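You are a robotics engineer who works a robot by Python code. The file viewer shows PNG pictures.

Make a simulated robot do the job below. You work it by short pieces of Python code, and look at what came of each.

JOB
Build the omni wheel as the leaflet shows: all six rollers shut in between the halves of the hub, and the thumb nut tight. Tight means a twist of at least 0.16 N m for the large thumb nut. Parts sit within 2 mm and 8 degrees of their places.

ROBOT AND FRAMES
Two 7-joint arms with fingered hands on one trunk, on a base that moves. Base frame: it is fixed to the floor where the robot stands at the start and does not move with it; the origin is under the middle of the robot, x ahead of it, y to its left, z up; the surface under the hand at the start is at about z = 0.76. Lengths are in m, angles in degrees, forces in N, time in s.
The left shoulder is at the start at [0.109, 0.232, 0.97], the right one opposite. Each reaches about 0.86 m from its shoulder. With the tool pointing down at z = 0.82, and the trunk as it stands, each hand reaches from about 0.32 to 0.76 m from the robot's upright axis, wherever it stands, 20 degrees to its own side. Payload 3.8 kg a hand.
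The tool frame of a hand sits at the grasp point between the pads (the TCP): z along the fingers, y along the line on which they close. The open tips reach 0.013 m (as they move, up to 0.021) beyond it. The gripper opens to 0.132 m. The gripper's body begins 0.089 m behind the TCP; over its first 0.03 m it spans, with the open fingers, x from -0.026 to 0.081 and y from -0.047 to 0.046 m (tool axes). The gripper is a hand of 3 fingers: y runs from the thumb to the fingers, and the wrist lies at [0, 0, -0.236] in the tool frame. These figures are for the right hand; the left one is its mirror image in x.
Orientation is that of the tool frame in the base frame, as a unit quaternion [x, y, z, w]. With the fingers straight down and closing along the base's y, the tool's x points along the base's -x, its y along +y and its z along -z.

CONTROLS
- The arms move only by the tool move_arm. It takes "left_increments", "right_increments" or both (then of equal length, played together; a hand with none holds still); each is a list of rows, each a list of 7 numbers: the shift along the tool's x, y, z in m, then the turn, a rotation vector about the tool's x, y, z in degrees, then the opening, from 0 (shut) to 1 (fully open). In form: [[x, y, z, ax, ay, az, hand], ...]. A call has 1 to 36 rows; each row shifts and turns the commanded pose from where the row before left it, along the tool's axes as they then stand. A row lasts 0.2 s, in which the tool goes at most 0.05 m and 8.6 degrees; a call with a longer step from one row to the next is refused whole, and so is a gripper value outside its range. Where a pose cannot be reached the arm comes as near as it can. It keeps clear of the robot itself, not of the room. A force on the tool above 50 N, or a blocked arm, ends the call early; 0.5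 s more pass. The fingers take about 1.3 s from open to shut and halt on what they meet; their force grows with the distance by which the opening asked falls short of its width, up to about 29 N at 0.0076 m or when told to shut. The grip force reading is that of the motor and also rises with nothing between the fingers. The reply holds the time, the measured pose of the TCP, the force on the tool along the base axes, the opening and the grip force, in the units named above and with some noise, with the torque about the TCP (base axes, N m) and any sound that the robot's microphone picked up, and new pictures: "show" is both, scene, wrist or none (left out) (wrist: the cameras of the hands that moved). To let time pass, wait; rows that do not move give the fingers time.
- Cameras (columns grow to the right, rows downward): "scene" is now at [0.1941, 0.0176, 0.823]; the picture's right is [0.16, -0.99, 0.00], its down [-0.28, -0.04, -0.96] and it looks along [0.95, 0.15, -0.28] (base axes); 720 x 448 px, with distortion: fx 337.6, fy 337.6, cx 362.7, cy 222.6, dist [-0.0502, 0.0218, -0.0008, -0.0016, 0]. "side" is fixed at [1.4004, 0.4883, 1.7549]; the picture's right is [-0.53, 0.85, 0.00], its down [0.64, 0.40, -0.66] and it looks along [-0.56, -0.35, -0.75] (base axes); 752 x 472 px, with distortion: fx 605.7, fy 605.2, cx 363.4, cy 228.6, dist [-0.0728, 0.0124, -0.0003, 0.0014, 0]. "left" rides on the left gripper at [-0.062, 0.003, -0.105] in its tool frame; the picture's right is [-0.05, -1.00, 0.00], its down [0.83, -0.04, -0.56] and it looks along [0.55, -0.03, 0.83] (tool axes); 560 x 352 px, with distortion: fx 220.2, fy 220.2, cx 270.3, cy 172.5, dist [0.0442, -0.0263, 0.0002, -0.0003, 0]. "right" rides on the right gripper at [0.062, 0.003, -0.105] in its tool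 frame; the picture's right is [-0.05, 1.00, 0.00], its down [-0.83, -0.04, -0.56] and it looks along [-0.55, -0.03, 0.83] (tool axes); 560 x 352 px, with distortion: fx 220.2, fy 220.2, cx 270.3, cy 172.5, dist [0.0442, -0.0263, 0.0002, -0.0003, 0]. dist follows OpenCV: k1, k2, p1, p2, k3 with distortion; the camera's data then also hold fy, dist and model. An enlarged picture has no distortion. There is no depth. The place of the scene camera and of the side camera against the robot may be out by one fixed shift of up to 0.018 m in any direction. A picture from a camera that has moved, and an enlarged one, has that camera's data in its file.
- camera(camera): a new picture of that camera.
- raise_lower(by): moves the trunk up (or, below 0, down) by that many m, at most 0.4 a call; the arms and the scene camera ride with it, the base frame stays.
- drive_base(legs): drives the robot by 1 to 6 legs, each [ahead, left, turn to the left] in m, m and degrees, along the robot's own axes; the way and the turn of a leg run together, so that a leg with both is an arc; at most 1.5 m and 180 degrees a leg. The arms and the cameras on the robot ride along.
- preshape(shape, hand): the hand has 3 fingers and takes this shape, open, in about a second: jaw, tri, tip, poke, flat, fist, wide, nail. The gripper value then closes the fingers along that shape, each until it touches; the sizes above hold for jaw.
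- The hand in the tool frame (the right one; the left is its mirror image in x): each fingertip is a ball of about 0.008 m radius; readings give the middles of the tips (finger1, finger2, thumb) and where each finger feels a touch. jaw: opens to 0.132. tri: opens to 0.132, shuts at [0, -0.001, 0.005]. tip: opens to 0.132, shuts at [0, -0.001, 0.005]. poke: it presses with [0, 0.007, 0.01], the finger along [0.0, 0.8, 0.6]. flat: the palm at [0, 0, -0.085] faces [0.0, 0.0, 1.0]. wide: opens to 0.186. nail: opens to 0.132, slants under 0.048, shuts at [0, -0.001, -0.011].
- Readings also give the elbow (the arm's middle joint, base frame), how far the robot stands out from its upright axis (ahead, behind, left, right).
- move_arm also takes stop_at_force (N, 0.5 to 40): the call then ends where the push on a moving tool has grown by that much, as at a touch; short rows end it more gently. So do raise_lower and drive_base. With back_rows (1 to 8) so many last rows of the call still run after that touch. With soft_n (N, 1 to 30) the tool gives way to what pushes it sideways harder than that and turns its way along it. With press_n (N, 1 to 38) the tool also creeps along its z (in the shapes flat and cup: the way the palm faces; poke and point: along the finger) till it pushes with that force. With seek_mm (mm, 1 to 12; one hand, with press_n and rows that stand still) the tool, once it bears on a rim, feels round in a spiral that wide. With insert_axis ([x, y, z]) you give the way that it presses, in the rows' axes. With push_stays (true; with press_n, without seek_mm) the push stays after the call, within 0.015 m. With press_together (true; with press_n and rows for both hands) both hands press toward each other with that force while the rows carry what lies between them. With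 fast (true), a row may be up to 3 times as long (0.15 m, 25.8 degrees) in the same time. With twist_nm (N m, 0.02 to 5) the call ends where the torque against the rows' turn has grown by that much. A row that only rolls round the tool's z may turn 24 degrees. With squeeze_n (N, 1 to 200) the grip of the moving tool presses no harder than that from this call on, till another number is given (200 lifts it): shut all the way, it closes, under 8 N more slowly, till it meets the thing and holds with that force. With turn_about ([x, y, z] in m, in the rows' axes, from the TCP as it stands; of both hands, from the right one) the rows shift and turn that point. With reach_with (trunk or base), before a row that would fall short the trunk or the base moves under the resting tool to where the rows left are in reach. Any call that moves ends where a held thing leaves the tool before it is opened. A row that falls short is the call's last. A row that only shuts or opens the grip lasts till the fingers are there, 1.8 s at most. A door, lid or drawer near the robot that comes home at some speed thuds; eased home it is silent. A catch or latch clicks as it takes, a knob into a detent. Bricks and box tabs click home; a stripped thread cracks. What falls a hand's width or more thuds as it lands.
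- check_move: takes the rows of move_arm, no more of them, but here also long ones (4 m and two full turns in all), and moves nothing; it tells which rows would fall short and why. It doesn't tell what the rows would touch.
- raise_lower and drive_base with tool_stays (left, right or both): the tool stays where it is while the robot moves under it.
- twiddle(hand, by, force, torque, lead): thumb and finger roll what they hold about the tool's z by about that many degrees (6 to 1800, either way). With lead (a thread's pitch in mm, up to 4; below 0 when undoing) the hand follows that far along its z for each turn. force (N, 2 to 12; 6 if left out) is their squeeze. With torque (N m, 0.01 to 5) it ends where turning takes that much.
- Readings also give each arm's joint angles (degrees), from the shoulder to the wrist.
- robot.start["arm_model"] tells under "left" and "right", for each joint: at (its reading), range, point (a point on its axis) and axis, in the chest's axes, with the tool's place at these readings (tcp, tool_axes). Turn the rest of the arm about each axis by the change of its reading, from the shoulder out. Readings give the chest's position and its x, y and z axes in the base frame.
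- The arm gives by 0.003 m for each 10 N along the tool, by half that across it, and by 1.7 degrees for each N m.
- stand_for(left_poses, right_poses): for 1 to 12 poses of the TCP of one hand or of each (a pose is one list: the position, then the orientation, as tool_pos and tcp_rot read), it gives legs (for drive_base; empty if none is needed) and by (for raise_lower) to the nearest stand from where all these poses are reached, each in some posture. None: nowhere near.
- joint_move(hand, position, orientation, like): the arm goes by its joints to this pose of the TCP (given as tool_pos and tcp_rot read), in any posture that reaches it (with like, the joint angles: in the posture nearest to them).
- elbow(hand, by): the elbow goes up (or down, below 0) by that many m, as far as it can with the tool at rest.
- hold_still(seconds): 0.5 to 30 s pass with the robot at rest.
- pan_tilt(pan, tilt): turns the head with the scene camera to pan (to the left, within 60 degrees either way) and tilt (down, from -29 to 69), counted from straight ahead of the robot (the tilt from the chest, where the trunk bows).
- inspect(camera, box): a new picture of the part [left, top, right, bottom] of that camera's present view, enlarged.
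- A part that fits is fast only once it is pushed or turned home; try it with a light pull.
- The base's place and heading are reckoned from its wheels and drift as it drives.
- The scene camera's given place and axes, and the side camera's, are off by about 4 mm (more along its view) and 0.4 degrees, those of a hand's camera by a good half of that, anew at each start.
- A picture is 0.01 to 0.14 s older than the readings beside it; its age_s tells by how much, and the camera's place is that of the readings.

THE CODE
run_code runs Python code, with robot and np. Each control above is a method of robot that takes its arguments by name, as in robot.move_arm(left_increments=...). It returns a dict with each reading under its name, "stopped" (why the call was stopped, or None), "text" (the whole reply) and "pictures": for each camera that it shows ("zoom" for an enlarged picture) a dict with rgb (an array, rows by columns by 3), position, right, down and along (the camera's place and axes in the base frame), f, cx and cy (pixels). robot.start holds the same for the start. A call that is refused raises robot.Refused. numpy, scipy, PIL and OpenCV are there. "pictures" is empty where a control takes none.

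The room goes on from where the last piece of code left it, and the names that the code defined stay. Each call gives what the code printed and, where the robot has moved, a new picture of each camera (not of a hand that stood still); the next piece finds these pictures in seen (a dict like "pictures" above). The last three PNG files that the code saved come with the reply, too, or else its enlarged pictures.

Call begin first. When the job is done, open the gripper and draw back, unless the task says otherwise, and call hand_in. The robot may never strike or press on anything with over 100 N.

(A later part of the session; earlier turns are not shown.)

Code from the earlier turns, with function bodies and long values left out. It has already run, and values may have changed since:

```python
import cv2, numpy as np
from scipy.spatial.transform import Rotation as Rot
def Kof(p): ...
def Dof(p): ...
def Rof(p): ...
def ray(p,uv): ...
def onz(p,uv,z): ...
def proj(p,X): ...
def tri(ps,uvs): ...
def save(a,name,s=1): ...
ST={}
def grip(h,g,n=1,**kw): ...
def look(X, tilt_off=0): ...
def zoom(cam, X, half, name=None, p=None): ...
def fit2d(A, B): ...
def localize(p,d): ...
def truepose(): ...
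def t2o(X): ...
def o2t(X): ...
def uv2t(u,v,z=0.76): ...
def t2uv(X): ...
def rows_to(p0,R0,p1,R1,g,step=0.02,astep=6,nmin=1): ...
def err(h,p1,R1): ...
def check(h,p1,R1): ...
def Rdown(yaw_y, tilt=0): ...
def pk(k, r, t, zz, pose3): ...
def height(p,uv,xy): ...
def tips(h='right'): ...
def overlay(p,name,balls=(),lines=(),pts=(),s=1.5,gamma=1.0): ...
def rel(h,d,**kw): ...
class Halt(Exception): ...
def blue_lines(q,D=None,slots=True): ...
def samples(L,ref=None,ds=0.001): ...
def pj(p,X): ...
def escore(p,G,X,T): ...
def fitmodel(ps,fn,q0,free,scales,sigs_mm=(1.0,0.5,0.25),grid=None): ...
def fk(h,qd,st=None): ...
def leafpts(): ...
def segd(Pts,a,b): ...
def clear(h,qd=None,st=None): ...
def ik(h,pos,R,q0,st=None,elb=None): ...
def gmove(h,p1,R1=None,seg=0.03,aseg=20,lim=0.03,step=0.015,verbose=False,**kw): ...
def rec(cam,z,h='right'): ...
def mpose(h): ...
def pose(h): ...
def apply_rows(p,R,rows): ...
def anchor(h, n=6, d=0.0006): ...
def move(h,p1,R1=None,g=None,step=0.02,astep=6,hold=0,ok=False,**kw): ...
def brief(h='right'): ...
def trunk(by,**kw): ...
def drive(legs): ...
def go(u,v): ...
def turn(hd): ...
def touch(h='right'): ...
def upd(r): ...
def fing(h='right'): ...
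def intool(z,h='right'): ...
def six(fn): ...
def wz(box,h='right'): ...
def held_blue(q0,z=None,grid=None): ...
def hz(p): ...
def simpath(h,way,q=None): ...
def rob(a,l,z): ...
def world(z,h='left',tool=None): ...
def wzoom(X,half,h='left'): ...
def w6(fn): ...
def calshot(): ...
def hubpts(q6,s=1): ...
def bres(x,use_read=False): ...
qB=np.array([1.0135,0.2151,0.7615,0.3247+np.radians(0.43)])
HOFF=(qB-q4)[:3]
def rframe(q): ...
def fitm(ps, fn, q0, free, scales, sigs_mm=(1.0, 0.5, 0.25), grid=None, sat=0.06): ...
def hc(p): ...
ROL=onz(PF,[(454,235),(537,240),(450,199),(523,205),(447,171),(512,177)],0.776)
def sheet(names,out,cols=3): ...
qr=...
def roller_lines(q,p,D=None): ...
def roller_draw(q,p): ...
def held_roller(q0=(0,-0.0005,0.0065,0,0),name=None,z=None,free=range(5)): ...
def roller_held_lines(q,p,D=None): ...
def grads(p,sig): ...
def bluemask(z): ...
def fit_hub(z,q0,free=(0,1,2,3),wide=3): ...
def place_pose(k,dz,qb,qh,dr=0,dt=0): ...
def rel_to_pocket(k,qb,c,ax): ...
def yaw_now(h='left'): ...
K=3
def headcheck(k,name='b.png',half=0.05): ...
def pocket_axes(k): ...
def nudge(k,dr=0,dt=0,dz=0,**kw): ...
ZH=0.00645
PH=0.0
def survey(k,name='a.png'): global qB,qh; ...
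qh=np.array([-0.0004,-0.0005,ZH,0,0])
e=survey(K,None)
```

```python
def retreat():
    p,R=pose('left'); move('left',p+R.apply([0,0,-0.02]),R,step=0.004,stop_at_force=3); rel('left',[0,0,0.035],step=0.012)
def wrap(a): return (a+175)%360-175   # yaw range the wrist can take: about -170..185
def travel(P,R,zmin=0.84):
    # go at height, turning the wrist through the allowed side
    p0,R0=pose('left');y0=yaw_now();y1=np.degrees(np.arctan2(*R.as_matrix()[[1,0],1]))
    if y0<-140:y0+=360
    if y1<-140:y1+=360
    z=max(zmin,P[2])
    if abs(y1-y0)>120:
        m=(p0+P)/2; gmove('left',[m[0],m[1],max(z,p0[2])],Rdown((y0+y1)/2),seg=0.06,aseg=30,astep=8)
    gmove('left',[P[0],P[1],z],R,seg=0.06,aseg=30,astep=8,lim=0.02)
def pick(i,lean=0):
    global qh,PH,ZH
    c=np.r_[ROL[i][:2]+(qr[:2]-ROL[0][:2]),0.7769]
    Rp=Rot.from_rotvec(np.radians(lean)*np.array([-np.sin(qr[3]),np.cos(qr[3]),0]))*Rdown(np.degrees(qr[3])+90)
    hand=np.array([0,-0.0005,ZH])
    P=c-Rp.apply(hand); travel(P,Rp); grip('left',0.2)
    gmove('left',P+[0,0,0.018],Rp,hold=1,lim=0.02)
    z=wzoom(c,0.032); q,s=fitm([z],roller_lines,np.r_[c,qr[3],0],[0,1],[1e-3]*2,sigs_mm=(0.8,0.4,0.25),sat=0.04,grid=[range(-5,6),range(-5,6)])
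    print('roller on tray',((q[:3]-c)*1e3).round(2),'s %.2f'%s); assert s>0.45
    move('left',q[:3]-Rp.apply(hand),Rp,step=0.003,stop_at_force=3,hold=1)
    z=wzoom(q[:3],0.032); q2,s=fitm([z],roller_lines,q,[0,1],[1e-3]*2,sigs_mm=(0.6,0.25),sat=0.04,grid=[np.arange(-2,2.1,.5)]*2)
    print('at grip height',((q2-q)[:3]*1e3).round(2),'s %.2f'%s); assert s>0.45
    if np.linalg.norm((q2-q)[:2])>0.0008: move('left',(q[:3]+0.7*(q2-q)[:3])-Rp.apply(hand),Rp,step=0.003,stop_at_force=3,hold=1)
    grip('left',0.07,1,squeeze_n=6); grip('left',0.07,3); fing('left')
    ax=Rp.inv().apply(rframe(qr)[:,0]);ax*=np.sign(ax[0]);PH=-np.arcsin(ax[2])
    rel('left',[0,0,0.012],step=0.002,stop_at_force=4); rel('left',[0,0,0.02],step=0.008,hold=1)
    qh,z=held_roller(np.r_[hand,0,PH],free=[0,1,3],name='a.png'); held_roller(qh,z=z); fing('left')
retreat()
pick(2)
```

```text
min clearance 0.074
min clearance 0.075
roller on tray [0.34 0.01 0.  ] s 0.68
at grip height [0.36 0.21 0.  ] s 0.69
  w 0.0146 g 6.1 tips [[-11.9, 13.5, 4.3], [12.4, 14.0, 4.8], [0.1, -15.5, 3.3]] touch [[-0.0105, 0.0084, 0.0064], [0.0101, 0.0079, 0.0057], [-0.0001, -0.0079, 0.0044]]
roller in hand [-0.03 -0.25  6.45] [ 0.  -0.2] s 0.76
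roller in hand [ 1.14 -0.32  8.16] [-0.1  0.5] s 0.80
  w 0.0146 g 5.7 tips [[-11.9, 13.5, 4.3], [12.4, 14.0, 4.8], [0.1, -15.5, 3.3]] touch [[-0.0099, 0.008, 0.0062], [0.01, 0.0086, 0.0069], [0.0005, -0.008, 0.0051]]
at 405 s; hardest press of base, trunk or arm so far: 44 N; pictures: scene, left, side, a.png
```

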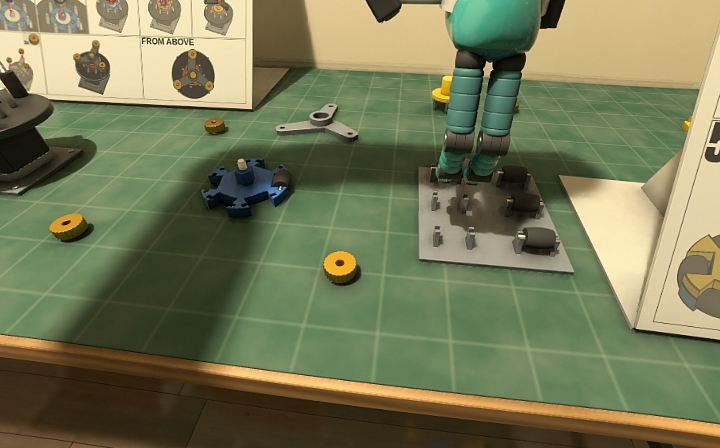

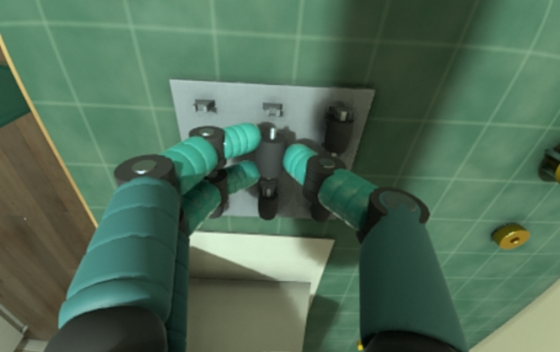

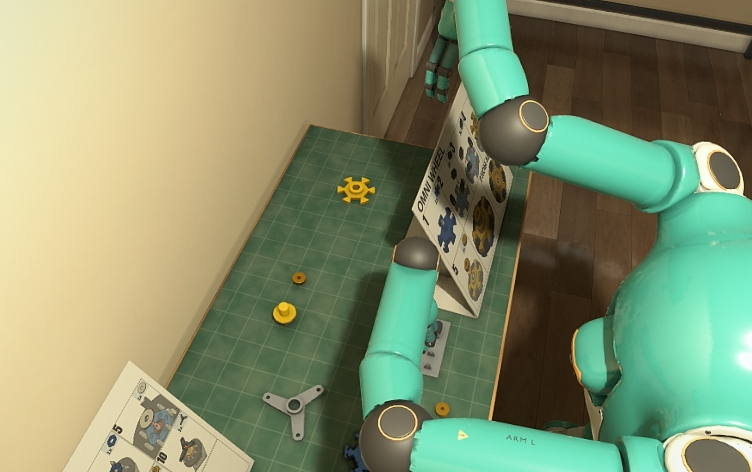

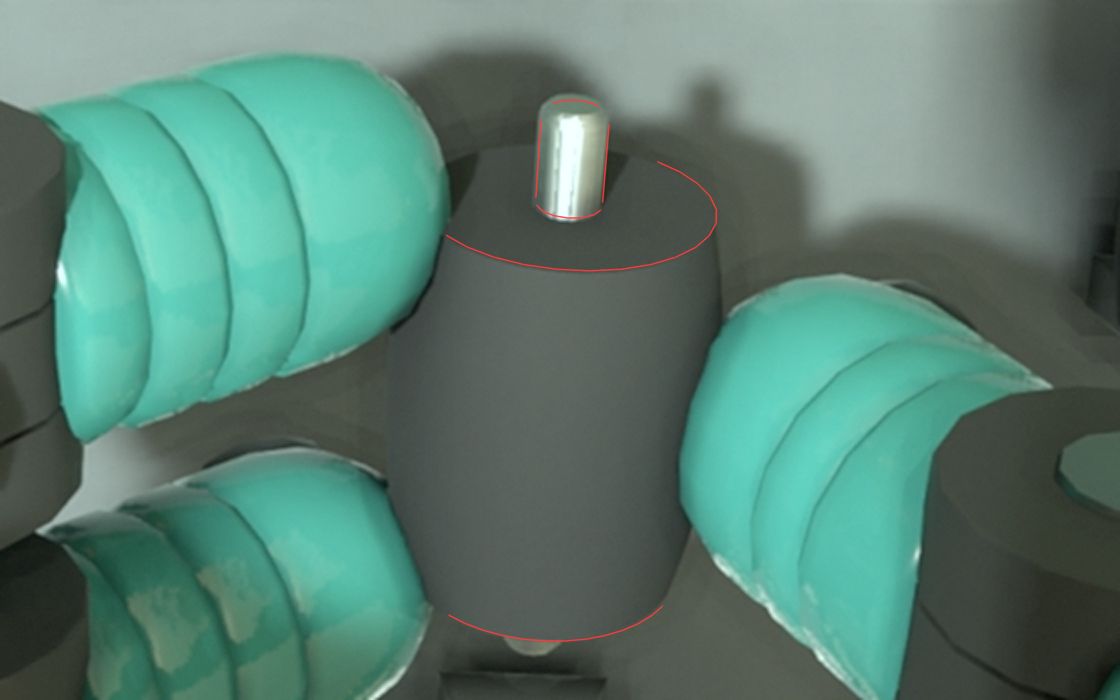

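```python
def survey(k,name='a.png',free=(0,1,2,3)):
    global qB,qh
    z=wzoom(pk(k,0.016,0,0.0105,qB),0.068); q,s=fit_hub(z,qB,free=free)
    zz=intool(wz([222,118,322,184],'left'),'left')
    qh,sr=fitm([zz],roller_held_lines,np.r_[qh[:2],ZH,qh[3],PH],[0,1,3],[1e-3,1e-3,np.radians(4)],sigs_mm=(0.3,0.15,0.15),sat=0.015)
    p,R=pose('left'); c=p+R.apply(qh[:3]);ax=R.apply(rframe(qh)[:,0]); e=rel_to_pocket(k,q,c,ax)
    print('hub',(q[:3]*1e3).round(2),'%.2f s %.2f'%(np.degrees(q[3]),s),'hand',(qh[:2]*1e3).round(2),'s %.2f'%sr,'| radial, axial, up, yaw, pitch',e.round(2)); qB=q
    if name: overlay(z,name,lines=blue_lines(q)+[p+R.apply(l) for l in roller_held_lines(qh,zz)],s=2,gamma=0.8)
    assert s>0.2 and sr>0.45
    return e
def approach(k):
    P,R=place_pose(k,0.05,qB,qh); travel(P,R,0.835)
    P,R=place_pose(k,0.022,qB,qh); move('left',P,R,step=0.006,hold=1,stop_at_force=3); print(ST['left_joint angles'])
    e=survey(k,None)
    P,R=place_pose(k,0.013,qB,qh); move('left',P,R,step=0.003,hold=1,stop_at_force=2.5); e=survey(k,None)
    for dz in (10.5,9.3):
        nudge(k,-0.8*e[0],-0.8*e[1],min(0,dz-e[2]),step=0.001,hold=1,stop_at_force=2.5); e=survey(k)
    return e
K=1; e=approach(K); headcheck(K)
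```

```text
min clearance 0.103
min clearance 0.203
[95.5, 73.5, -95.5, 136.5, -130.2, 62.1, -101.1]
hub [1014.13  215.29  760.94] 18.95 s 0.30 hand [-0.18 -0.53] s 0.80 | radial, axial, up, yaw, pitch [-0.6   1.72 21.2   1.59 -0.58]
hub [1014.45  216.07  760.01] 19.14 s 0.32 hand [-0.18 -0.69] s 0.77 | radial, axial, up, yaw, pitch [-0.67  0.05 13.88  0.02  0.07]
hub [1014.8   215.99  760.84] 19.15 s 0.31 hand [-0.18 -0.51] s 0.80 | radial, axial, up, yaw, pitch [-0.3   0.36  9.74  0.21 -0.  ]
hub [1014.56  215.47  761.2 ] 19.14 s 0.32 hand [-0.21 -0.38] s 0.81 | radial, axial, up, yaw, pitch [ 0.38 -0.04  8.99  0.83 -0.24]
head hub [-0.93 -0.64  0.02] -0.54 s 0.40
at 419 s; hardest press of base, trunk or arm so far: 44 N; pictures: scene, left, side, a.png, b.png
```

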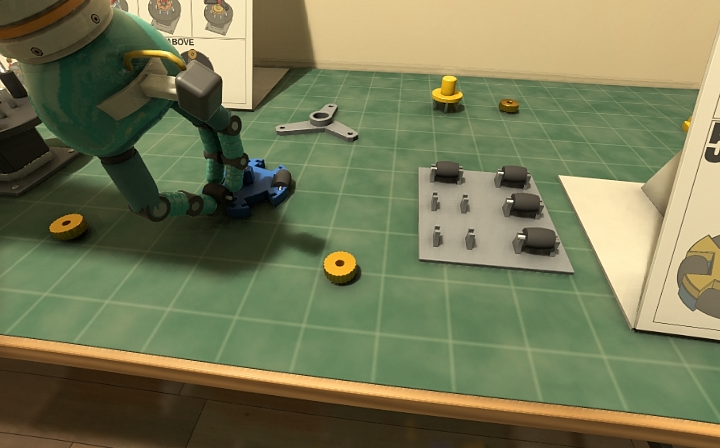

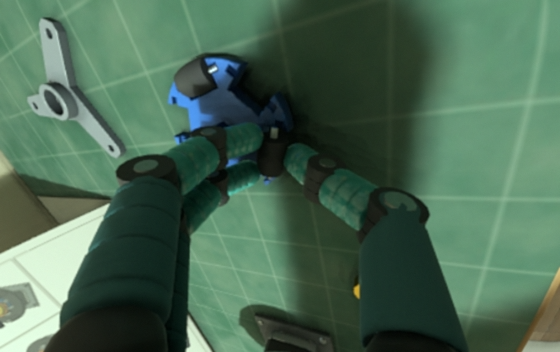

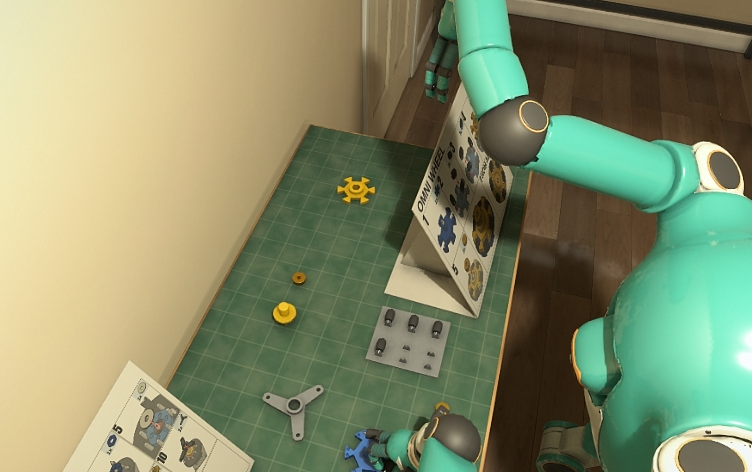

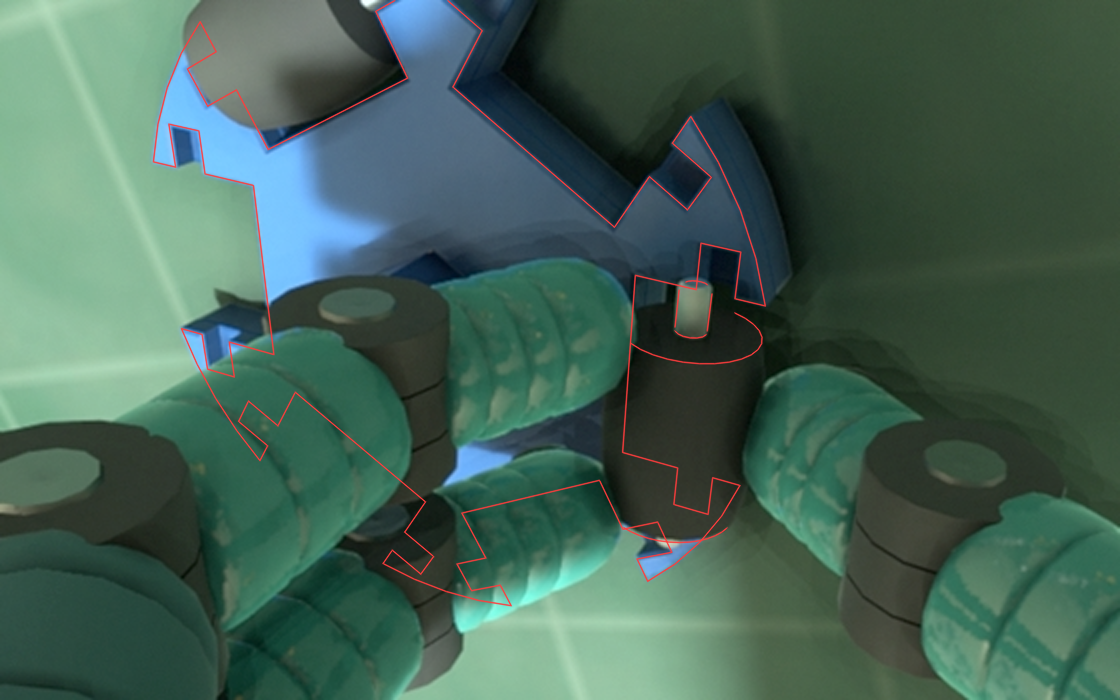

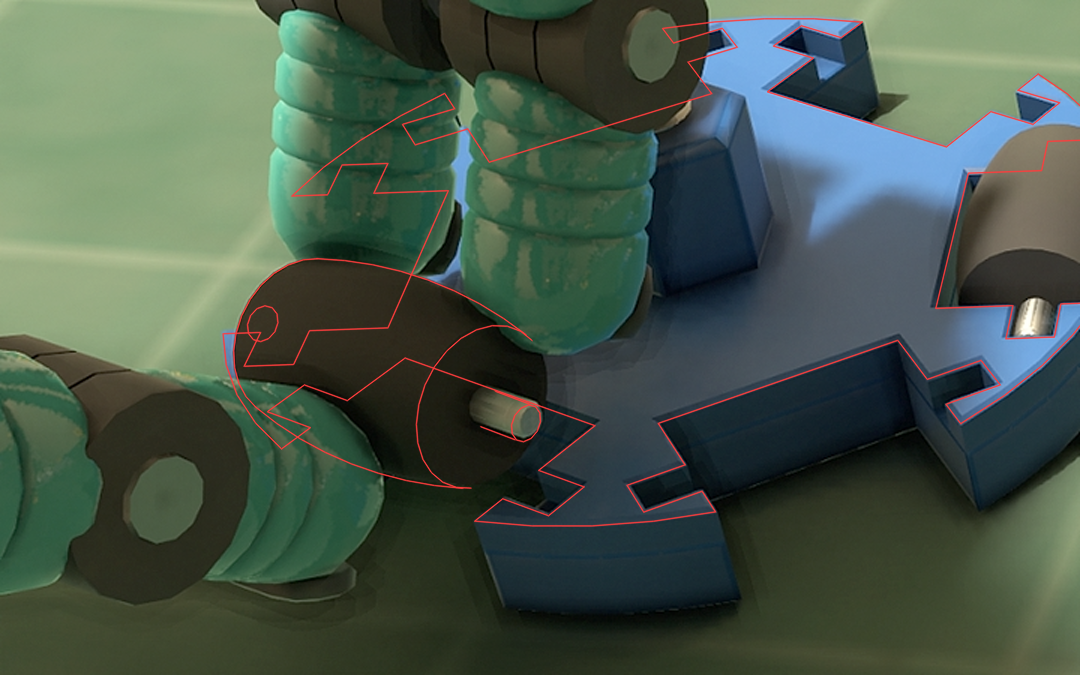

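```python
def lower(k,e):
    for dz in (6.8,4.5,3.0,2.8,2.8):
        if e[2]<3.4 and -0.8<e[0]<0.5 and abs(e[1])<0.9: break
        r=nudge(k,-0.7*(e[0]+0.1),-0.5*e[1],min(0,dz-e[2]),step=0.0005,stop_at_force=2,ok=True,hold=1)
        e=survey(k)
        if r['stopped']: brief('left'); raise Halt('touch')
    if not(e[2]<3.6 and -0.9<e[0]<0.7): raise Halt('not centred')
    grip('left',0.155,2)
    z=wzoom(pk(k,0.03,0,0.0105,qB),0.04); save(z['rgb'],'a.png',1.5)
    zoom('scene',pk(k,0.025,0,0.012,qB)-HOFF,0.04,'b.png')
lower(K,e)
```

```text
hub [1014.29  215.54  761.2 ] 19.21 s 0.33 hand [-0.19 -0.43] s 0.83 | radial, axial, up, yaw, pitch [ 0.07 -0.35  6.78  0.59 -0.12]
hub [1013.77  216.41  761.14] 19.28 s 0.33 hand [-0.19 -0.53] s 0.84 | radial, axial, up, yaw, pitch [-0.71 -0.89  4.52  0.73 -0.15]
hub [1013.68  215.93  760.66] 19.23 s 0.33 hand [-0.34 -0.26] s 0.84 | radial, axial, up, yaw, pitch [-0.06 -0.26  3.58 -0.08  0.14]
hub [1013.63  215.96  760.67] 19.24 s 0.33 hand [-0.29 -0.22] s 0.82 | radial, axial, up, yaw, pitch [-0.14 -0.24  2.8  -0.05  0.13]
at 425 s; hardest press of base, trunk or arm so far: 44 N; pictures: scene, left, side, a.png, b.png
```

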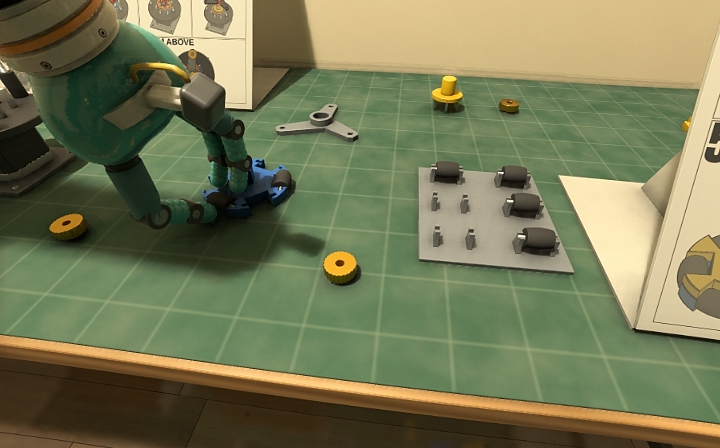

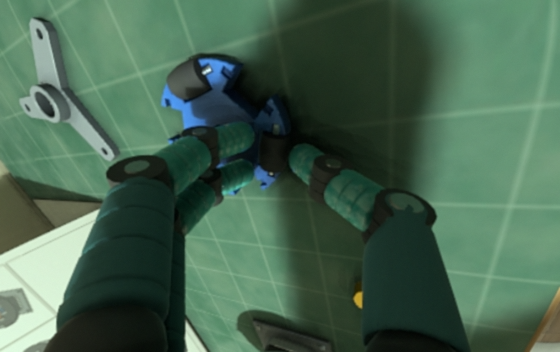

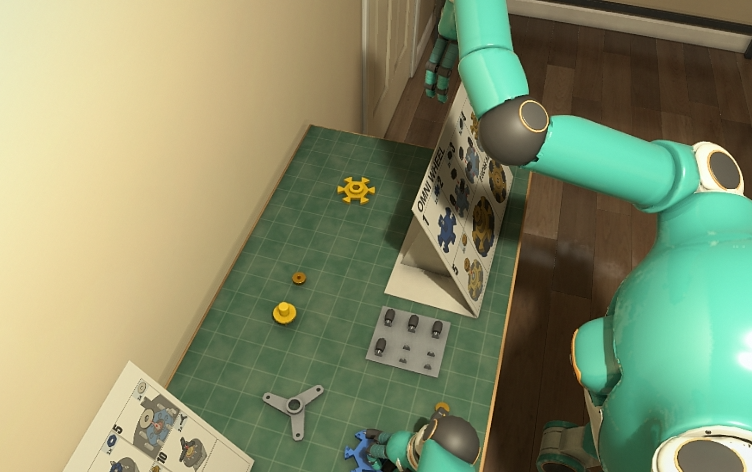

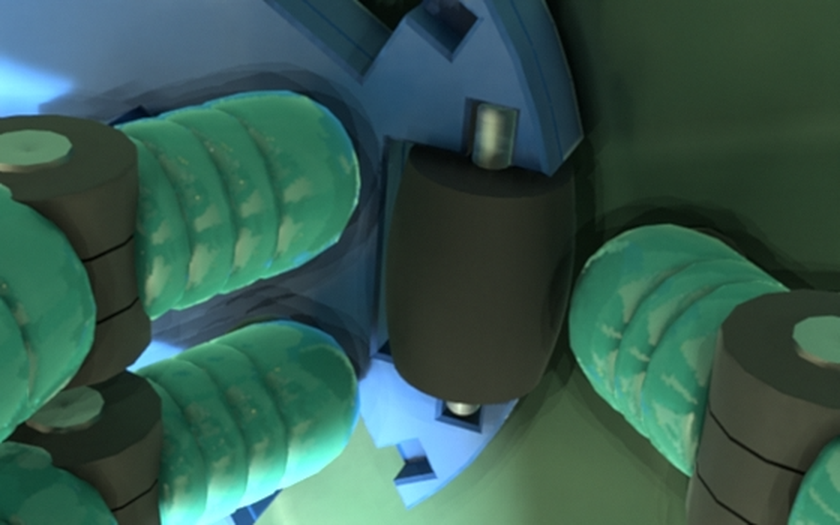

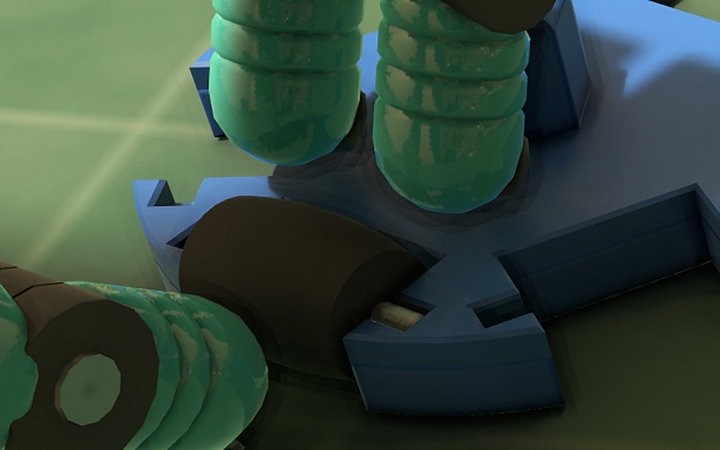

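```python
retreat(); pick(4)
K=5; e=approach(K); headcheck(K)
```

```text
min clearance 0.183
pose differs from command by 4.1 mm [-4.0164 -0.4652  0.5   ]
min clearance 0.076
min clearance 0.073
roller on tray [1.15 0.39 0.  ] s 0.60
at grip height [0.46 0.54 0.  ] s 0.57
  w 0.0154 g 6.4 tips [[-12.4, 14.3, 4.8], [11.9, 14.2, 4.1], [0.6, -14.6, 2.7]] touch [[-0.0106, 0.0083, 0.0053], [0.01, 0.0085, 0.005], [-0.0004, -0.0079, 0.0051]]
roller in hand [-0.4   0.02  6.45] [-0.8 -0.2] s 0.74
roller in hand [ 0.72 -0.25  7.98] [-1.1  1.4] s 0.81
  w 0.0154 g 6.1 tips [[-12.4, 14.3, 4.8], [11.9, 14.2, 4.1], [0.6, -14.6, 2.7]] touch [[-0.0103, 0.0079, 0.0043], [0.0102, 0.0079, 0.005], [-0.0001, -0.0082, 0.0056]]
min clearance 0.145
[85.1, 61.8, -71.7, 89.3, -75.0, 79.3, 83.8]
hub [1015.28  214.69  761.62] 19.29 s 0.34 hand [-0.46  0.15] s 0.91 | radial, axial, up, yaw, pitch [-2.21 -0.08 21.1   0.95 -0.35]
hub [1015.45  214.51  761.71] 19.20 s 0.34 hand [-0.47  0.04] s 0.89 | radial, axial, up, yaw, pitch [-0.14  0.08 12.86 -0.59  0.19]
hub [1015.31  214.51  761.87] 19.20 s 0.35 hand [-0.46  0.16] s 0.88 | radial, axial, up, yaw, pitch [-0.04  0.11 10.39 -0.   -0.03]
hub [1015.27  214.45  761.8 ] 19.19 s 0.34 hand [-0.54  0.18] s 0.90 | radial, axial, up, yaw, pitch [-0.04  0.17  9.37  0.02 -0.04]
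head hub [-2.15  0.94 -0.15] -0.84 s 0.57
at 455 s; hardest press of base, trunk or arm so far: 44 N; pictures: scene, left, side, a.png, b.png
```

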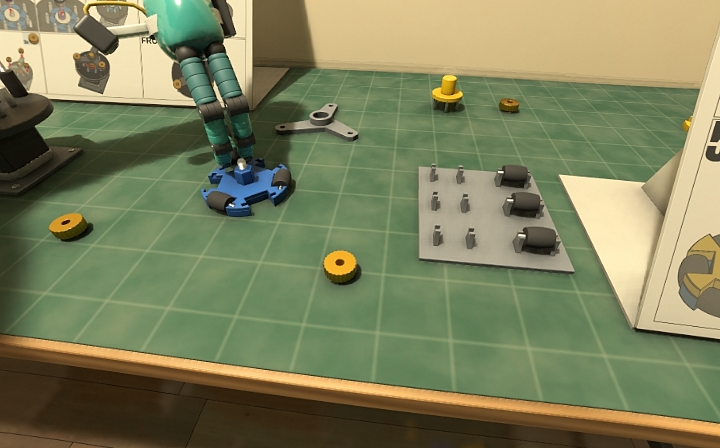

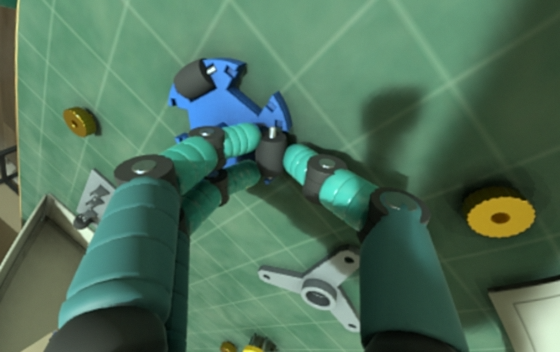

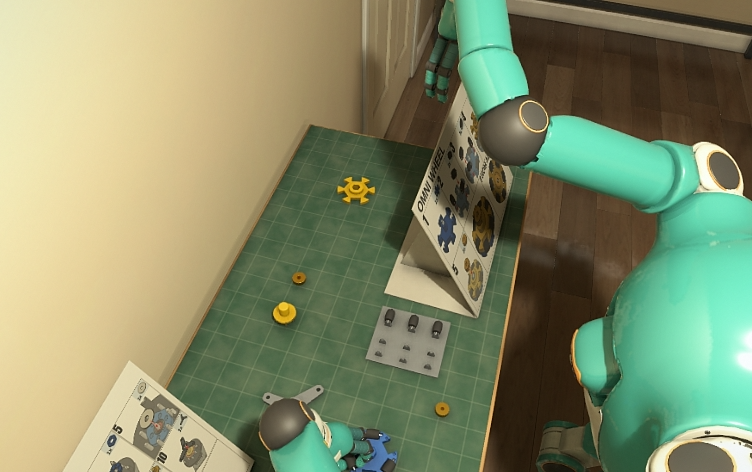

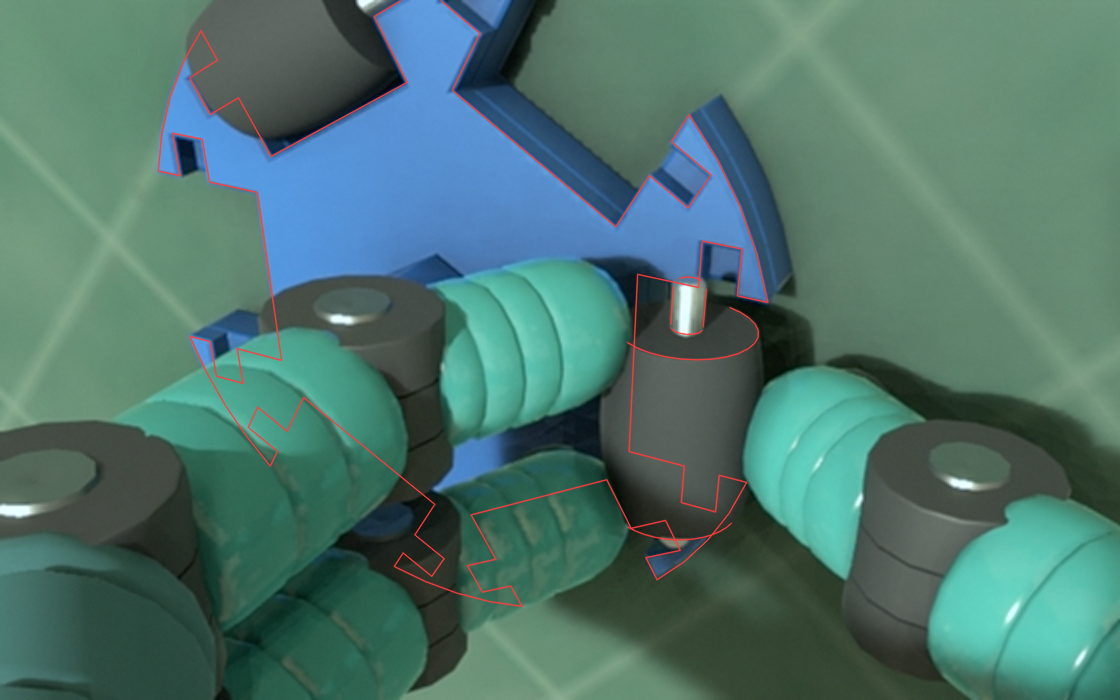

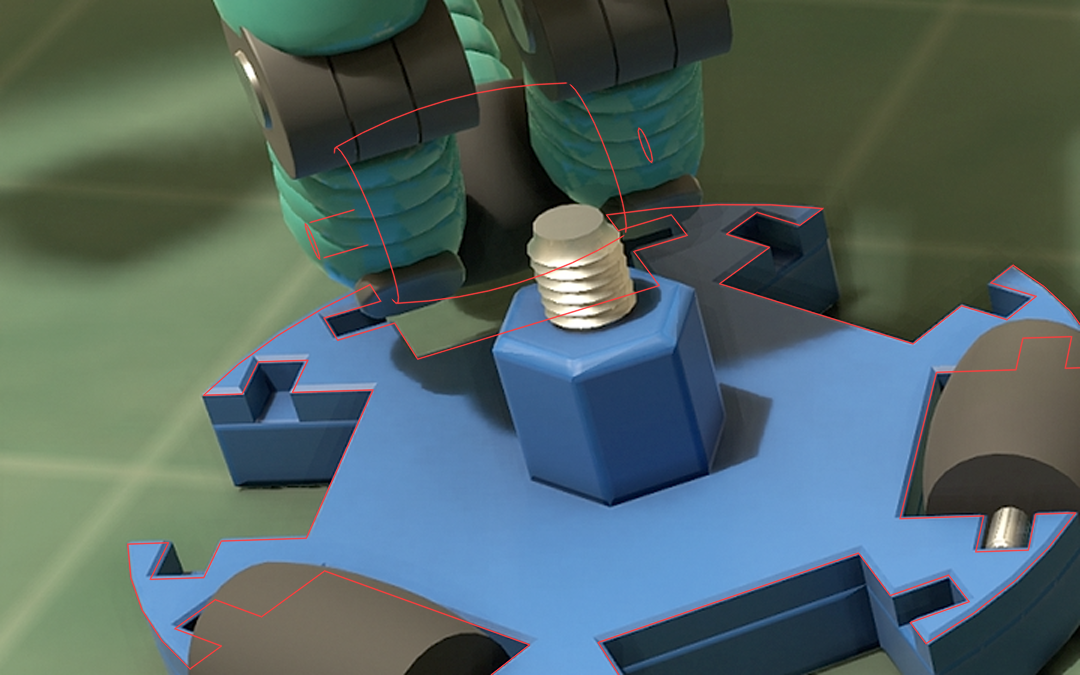

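```python
lower(K,e)
```

```text
hub [1015.23  214.35  761.28] 19.19 s 0.34 hand [-0.53  0.27] s 0.90 | radial, axial, up, yaw, pitch [-0.2   0.19  7.35  0.39 -0.19]
hub [1015.33  214.25  761.57] 19.19 s 0.36 hand [-0.55  0.47] s 0.86 | radial, axial, up, yaw, pitch [-0.45  0.12  4.28  1.04 -0.44]
hub [1015.29  214.95  761.38] 19.15 s 0.37 hand [-0.54  0.41] s 0.86 | radial, axial, up, yaw, pitch [ 0.33 -0.43  3.17  0.97 -0.42]
at 461 s; hardest press of base, trunk or arm so far: 44 N; pictures: scene, left, side, a.png, b.png
```

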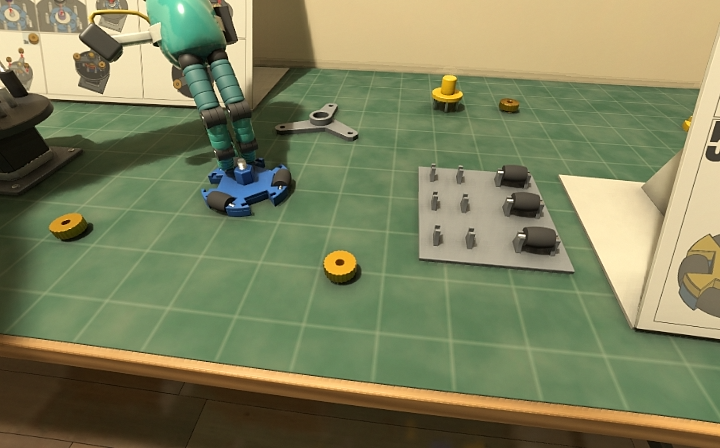

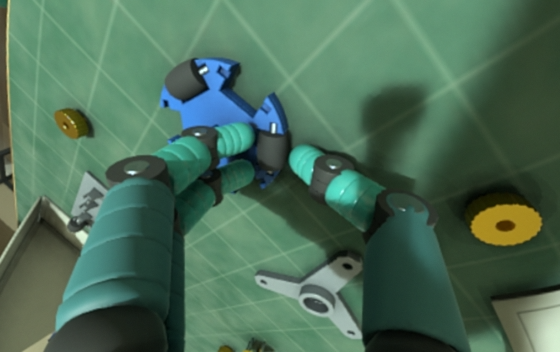

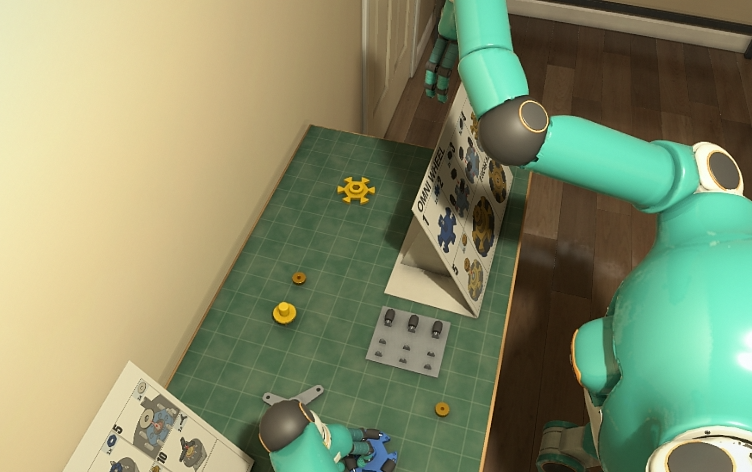

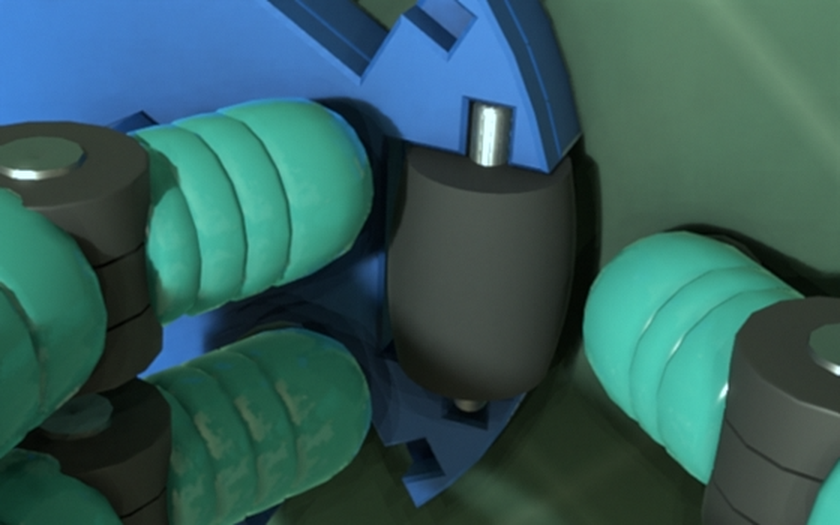

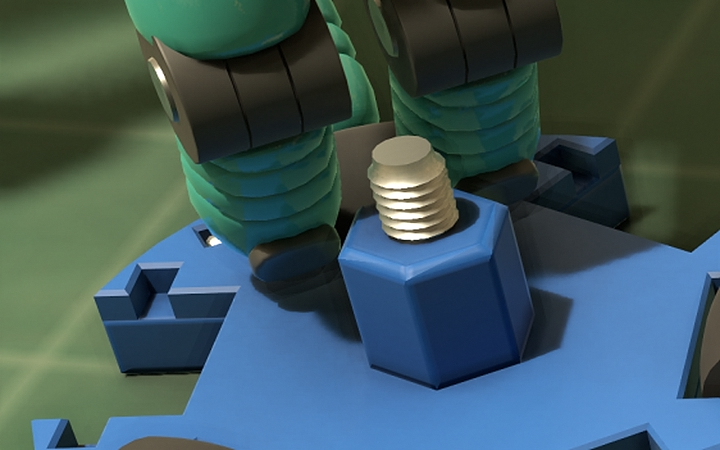

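```python
retreat()
Rl=Rot.from_rotvec(np.radians(5.5)*np.array([-np.sin(qr[3]),np.cos(qr[3]),0]))*Rdown(np.degrees(qr[3])+90)
c=np.r_[ROL[1][:2]+(qr[:2]-ROL[0][:2]),0.7769]
travel(np.r_[c[:2]+0.03*np.array([np.cos(qr[3]),np.sin(qr[3])]),0.82],Rl)
gmove('left',np.r_[c[:2]+0.012*np.array([np.cos(qr[3]),np.sin(qr[3])]),0.805],Rl,lim=0.02,stop_at_force=3)
r=upd(robot.pan_tilt(pan=-20,tilt=18)); PL=hc(r['pictures']['scene'])
zoom('side',uv2t(0.48,-0.15,0.95),0.13,'a.png')
```

```text
pose differs from command by 4.4 mm [-4.0397 -0.5744  1.7   ]
min clearance 0.047
min clearance 0.029
at 473 s; hardest press of base, trunk or arm so far: 44 N; pictures: scene, left, side, a.png
```

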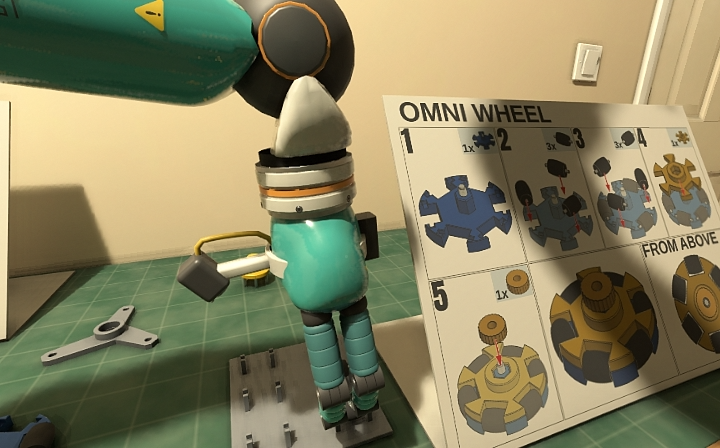

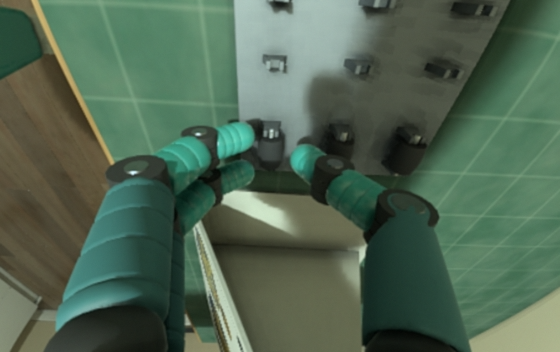

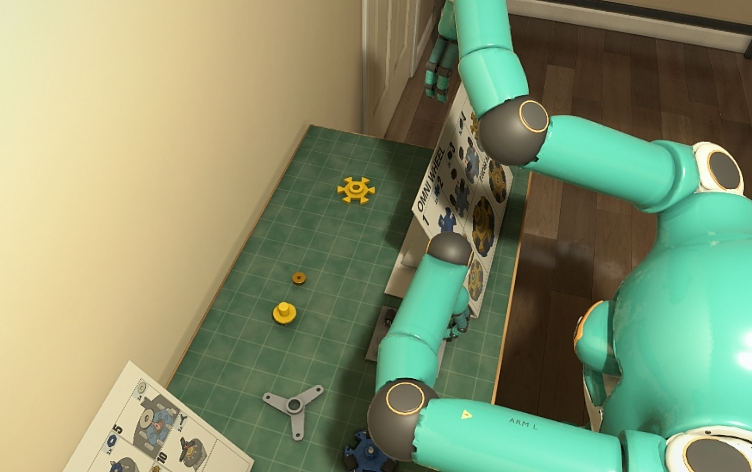

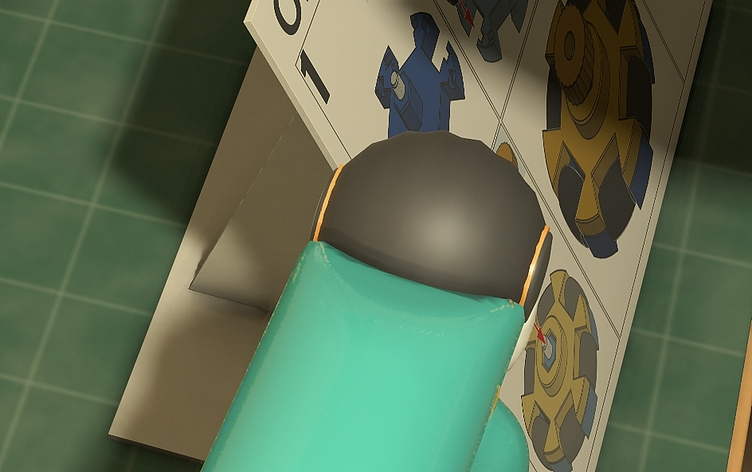

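```python
def onv(p,uv,v):
    d=ray(p,uv)[0];o=t2uv(o2t(p['position']));d=t2uv(o2t(p['position']+d))-o;return o+d*(v-o[1])/d[1]
box=onv(PL,(377,235),-0.125);edge=onv(PL,(412,240),-0.135);top=onv(PL,(383,95),-0.197);ball=onv(PL,(355,50),-0.125)
print('box',box,'edge',edge,'top',top,'wrist',ball,'tcp',t2uv(o2t(pose('left')[0])),t2uv(o2t(fk('left',ST['left_joint angles'])[0][5])))
r=upd(robot.pan_tilt(pan=8,tilt=42))
assert box[0]-edge[0]>0.019
import inspect as _i
_gm=gmove
def gmove(h,p1,R1=None,**kw):
    if kw.get('lim')==0.02: kw['lim']=0.012
    return _gm(h,p1,R1,**kw)
ZH=0.0070
def travel(P,R,zmin=0.84):
    p0,R0=pose('left');y0=yaw_now();y1=np.degrees(np.arctan2(*R.as_matrix()[[1,0],1]))
    if y0<-140:y0+=360
    if y1<-140:y1+=360
    z=max(zmin,P[2]); U=np.array([np.cos(qr[3]),np.sin(qr[3]),0]); near=lambda x:t2uv(o2t(x))[0]<0.56
    if near(p0) and near(P): return gmove('left',[P[0],P[1],max(p0[2],P[2]+0.02)],R,lim=0.02,stop_at_force=4)
    if near(p0): gmove('left',p0+0.09*U+[0,0,max(0,z-p0[2])],R0,seg=0.05,lim=0.02); p0,R0=pose('left')
    Q=np.r_[P[:2],z]+(0.09*U if near(P) else 0)
    if abs(y1-y0)>120:
        m=(p0+Q)/2; gmove('left',[m[0],m[1],max(z,p0[2])],Rdown((y0+y1)/2),seg=0.06,aseg=30,astep=8)
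    gmove('left',Q,R,seg=0.06,aseg=30,astep=8,lim=0.02)
    if near(P): gmove('left',[P[0],P[1],0.815],R,seg=0.05,lim=0.02,stop_at_force=4)
pick(1,5.5)
```

```text
box [ 0.4897 -0.125   0.931 ] edge [ 0.4565 -0.135   0.9193] top [ 0.4554 -0.197   1.0258] wrist [ 0.5049 -0.125   1.046 ] tcp [ 0.5222 -0.1271  0.805 ] [ 0.5437 -0.1264  1.0408]
min clearance 0.017
min clearance 0.018
roller on tray [-0.25  0.28  0.  ] s 0.60
at grip height [-0.14  0.14  0.  ] s 0.64
  w 0.0146 g 6.1 tips [[-12.7, 14.6, 4.4], [11.7, 14.5, 3.0], [-0.3, -15.5, 3.8]] touch [[-0.0101, 0.0076, 0.0051], [0.0095, 0.0084, 0.0066], [-0.0003, -0.0087, 0.0041]]
roller in hand [ 0.3  -0.22  7.  ] [ 2.7 -5.7] s 0.79
roller in hand [-0.47 -0.21  5.26] [ 2.4 -5.4] s 0.82
  w 0.0146 g 5.9 tips [[-12.7, 14.6, 4.4], [11.7, 14.5, 3.0], [-0.3, -15.5, 3.8]] touch [[-0.0096, 0.0078, 0.0052], [0.0096, 0.0083, 0.0069], [-0.0004, -0.0078, 0.0044]]
at 483 s; hardest press of base, trunk or arm so far: 44 N; pictures: scene, left, side, a.png
```

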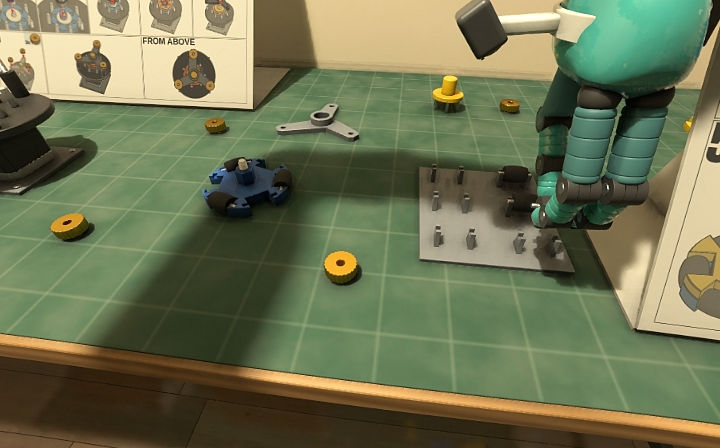

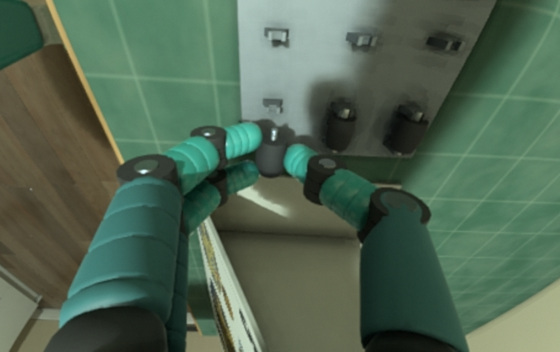

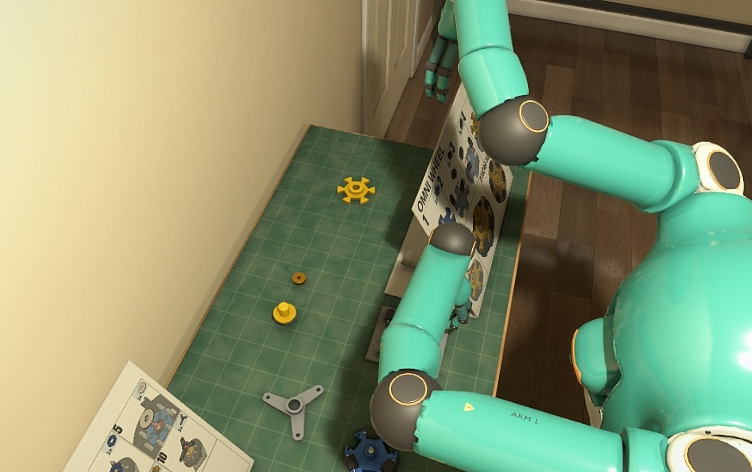

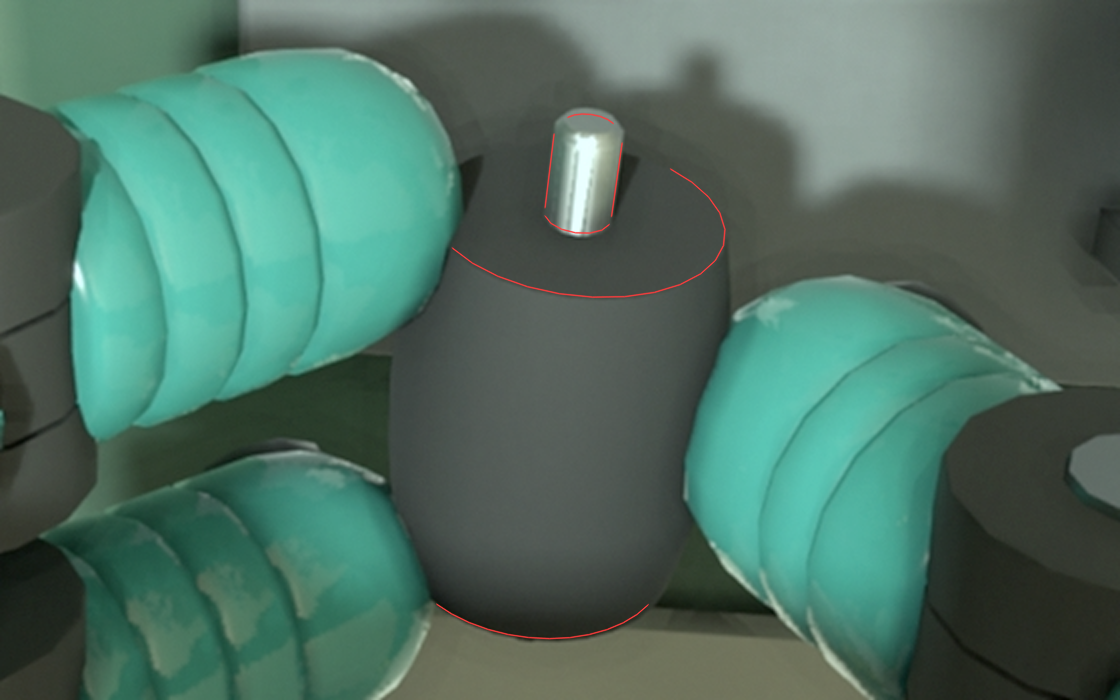

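```python
for k,j7 in((0,150),(2,-60),(4,40)):
    P,R=place_pose(k,0.003,qB,qh);q,e=ik('left',P,R,[90,55,-80,105,-90,80,j7]);print(k,q.round(0),round(e,1),t2uv(o2t(fk('left',q)[0][5])).round(3),t2uv(o2t(P+R.apply([-0.085,0,-0.11]))).round(3))
ZH=0.0066;qh[2]=ZH
K=0; e=approach(K); headcheck(K)
```

```text
0 [  75.   80.  -74.  121. -103.   49.  167.] 0.0 [ 0.896 -0.128  1.001] [ 0.831 -0.068  0.877]
2 [  96.   46.  -89.  118. -115.   94.  -39.] 0.0 [ 0.682 -0.102  1.001] [ 0.662 -0.188  0.877]
4 [ 92.  46. -79.  76. -79.  91.  34.] 0.0 [ 0.766 -0.301  1.001] [ 0.85  -0.274  0.877]
min clearance 0.064
min clearance 0.171
[73.2, 80.9, -68.5, 122.2, -100.6, 52.1, 165.9]
hub [1015.16  216.21  760.79] 18.96 s 0.39 hand [-0.04 -0.37] s 0.81 | radial, axial, up, yaw, pitch [-0.18 -0.77 22.52  1.51 -0.65]
hub [1014.84  216.28  761.17] 19.09 s 0.38 hand [-0.02 -0.34] s 0.75 | radial, axial, up, yaw, pitch [ 0.26 -0.27 12.63  0.13  0.  ]
hub [1014.73  216.38  761.22] 19.18 s 0.38 hand [-0.02 -0.28] s 0.78 | radial, axial, up, yaw, pitch [ 0.07 -0.25 10.47  0.46 -0.09]
hub [1014.61  216.51  761.11] 19.09 s 0.38 hand [-0.05 -0.17] s 0.80 | radial, axial, up, yaw, pitch [-0.02 -0.14  9.44  0.93 -0.3 ]
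head hub [-1.3  -1.28  0.52] -0.56 s 0.47
at 495 s; hardest press of base, trunk or arm so far: 44 N; pictures: scene, left, side, a.png, b.png
```

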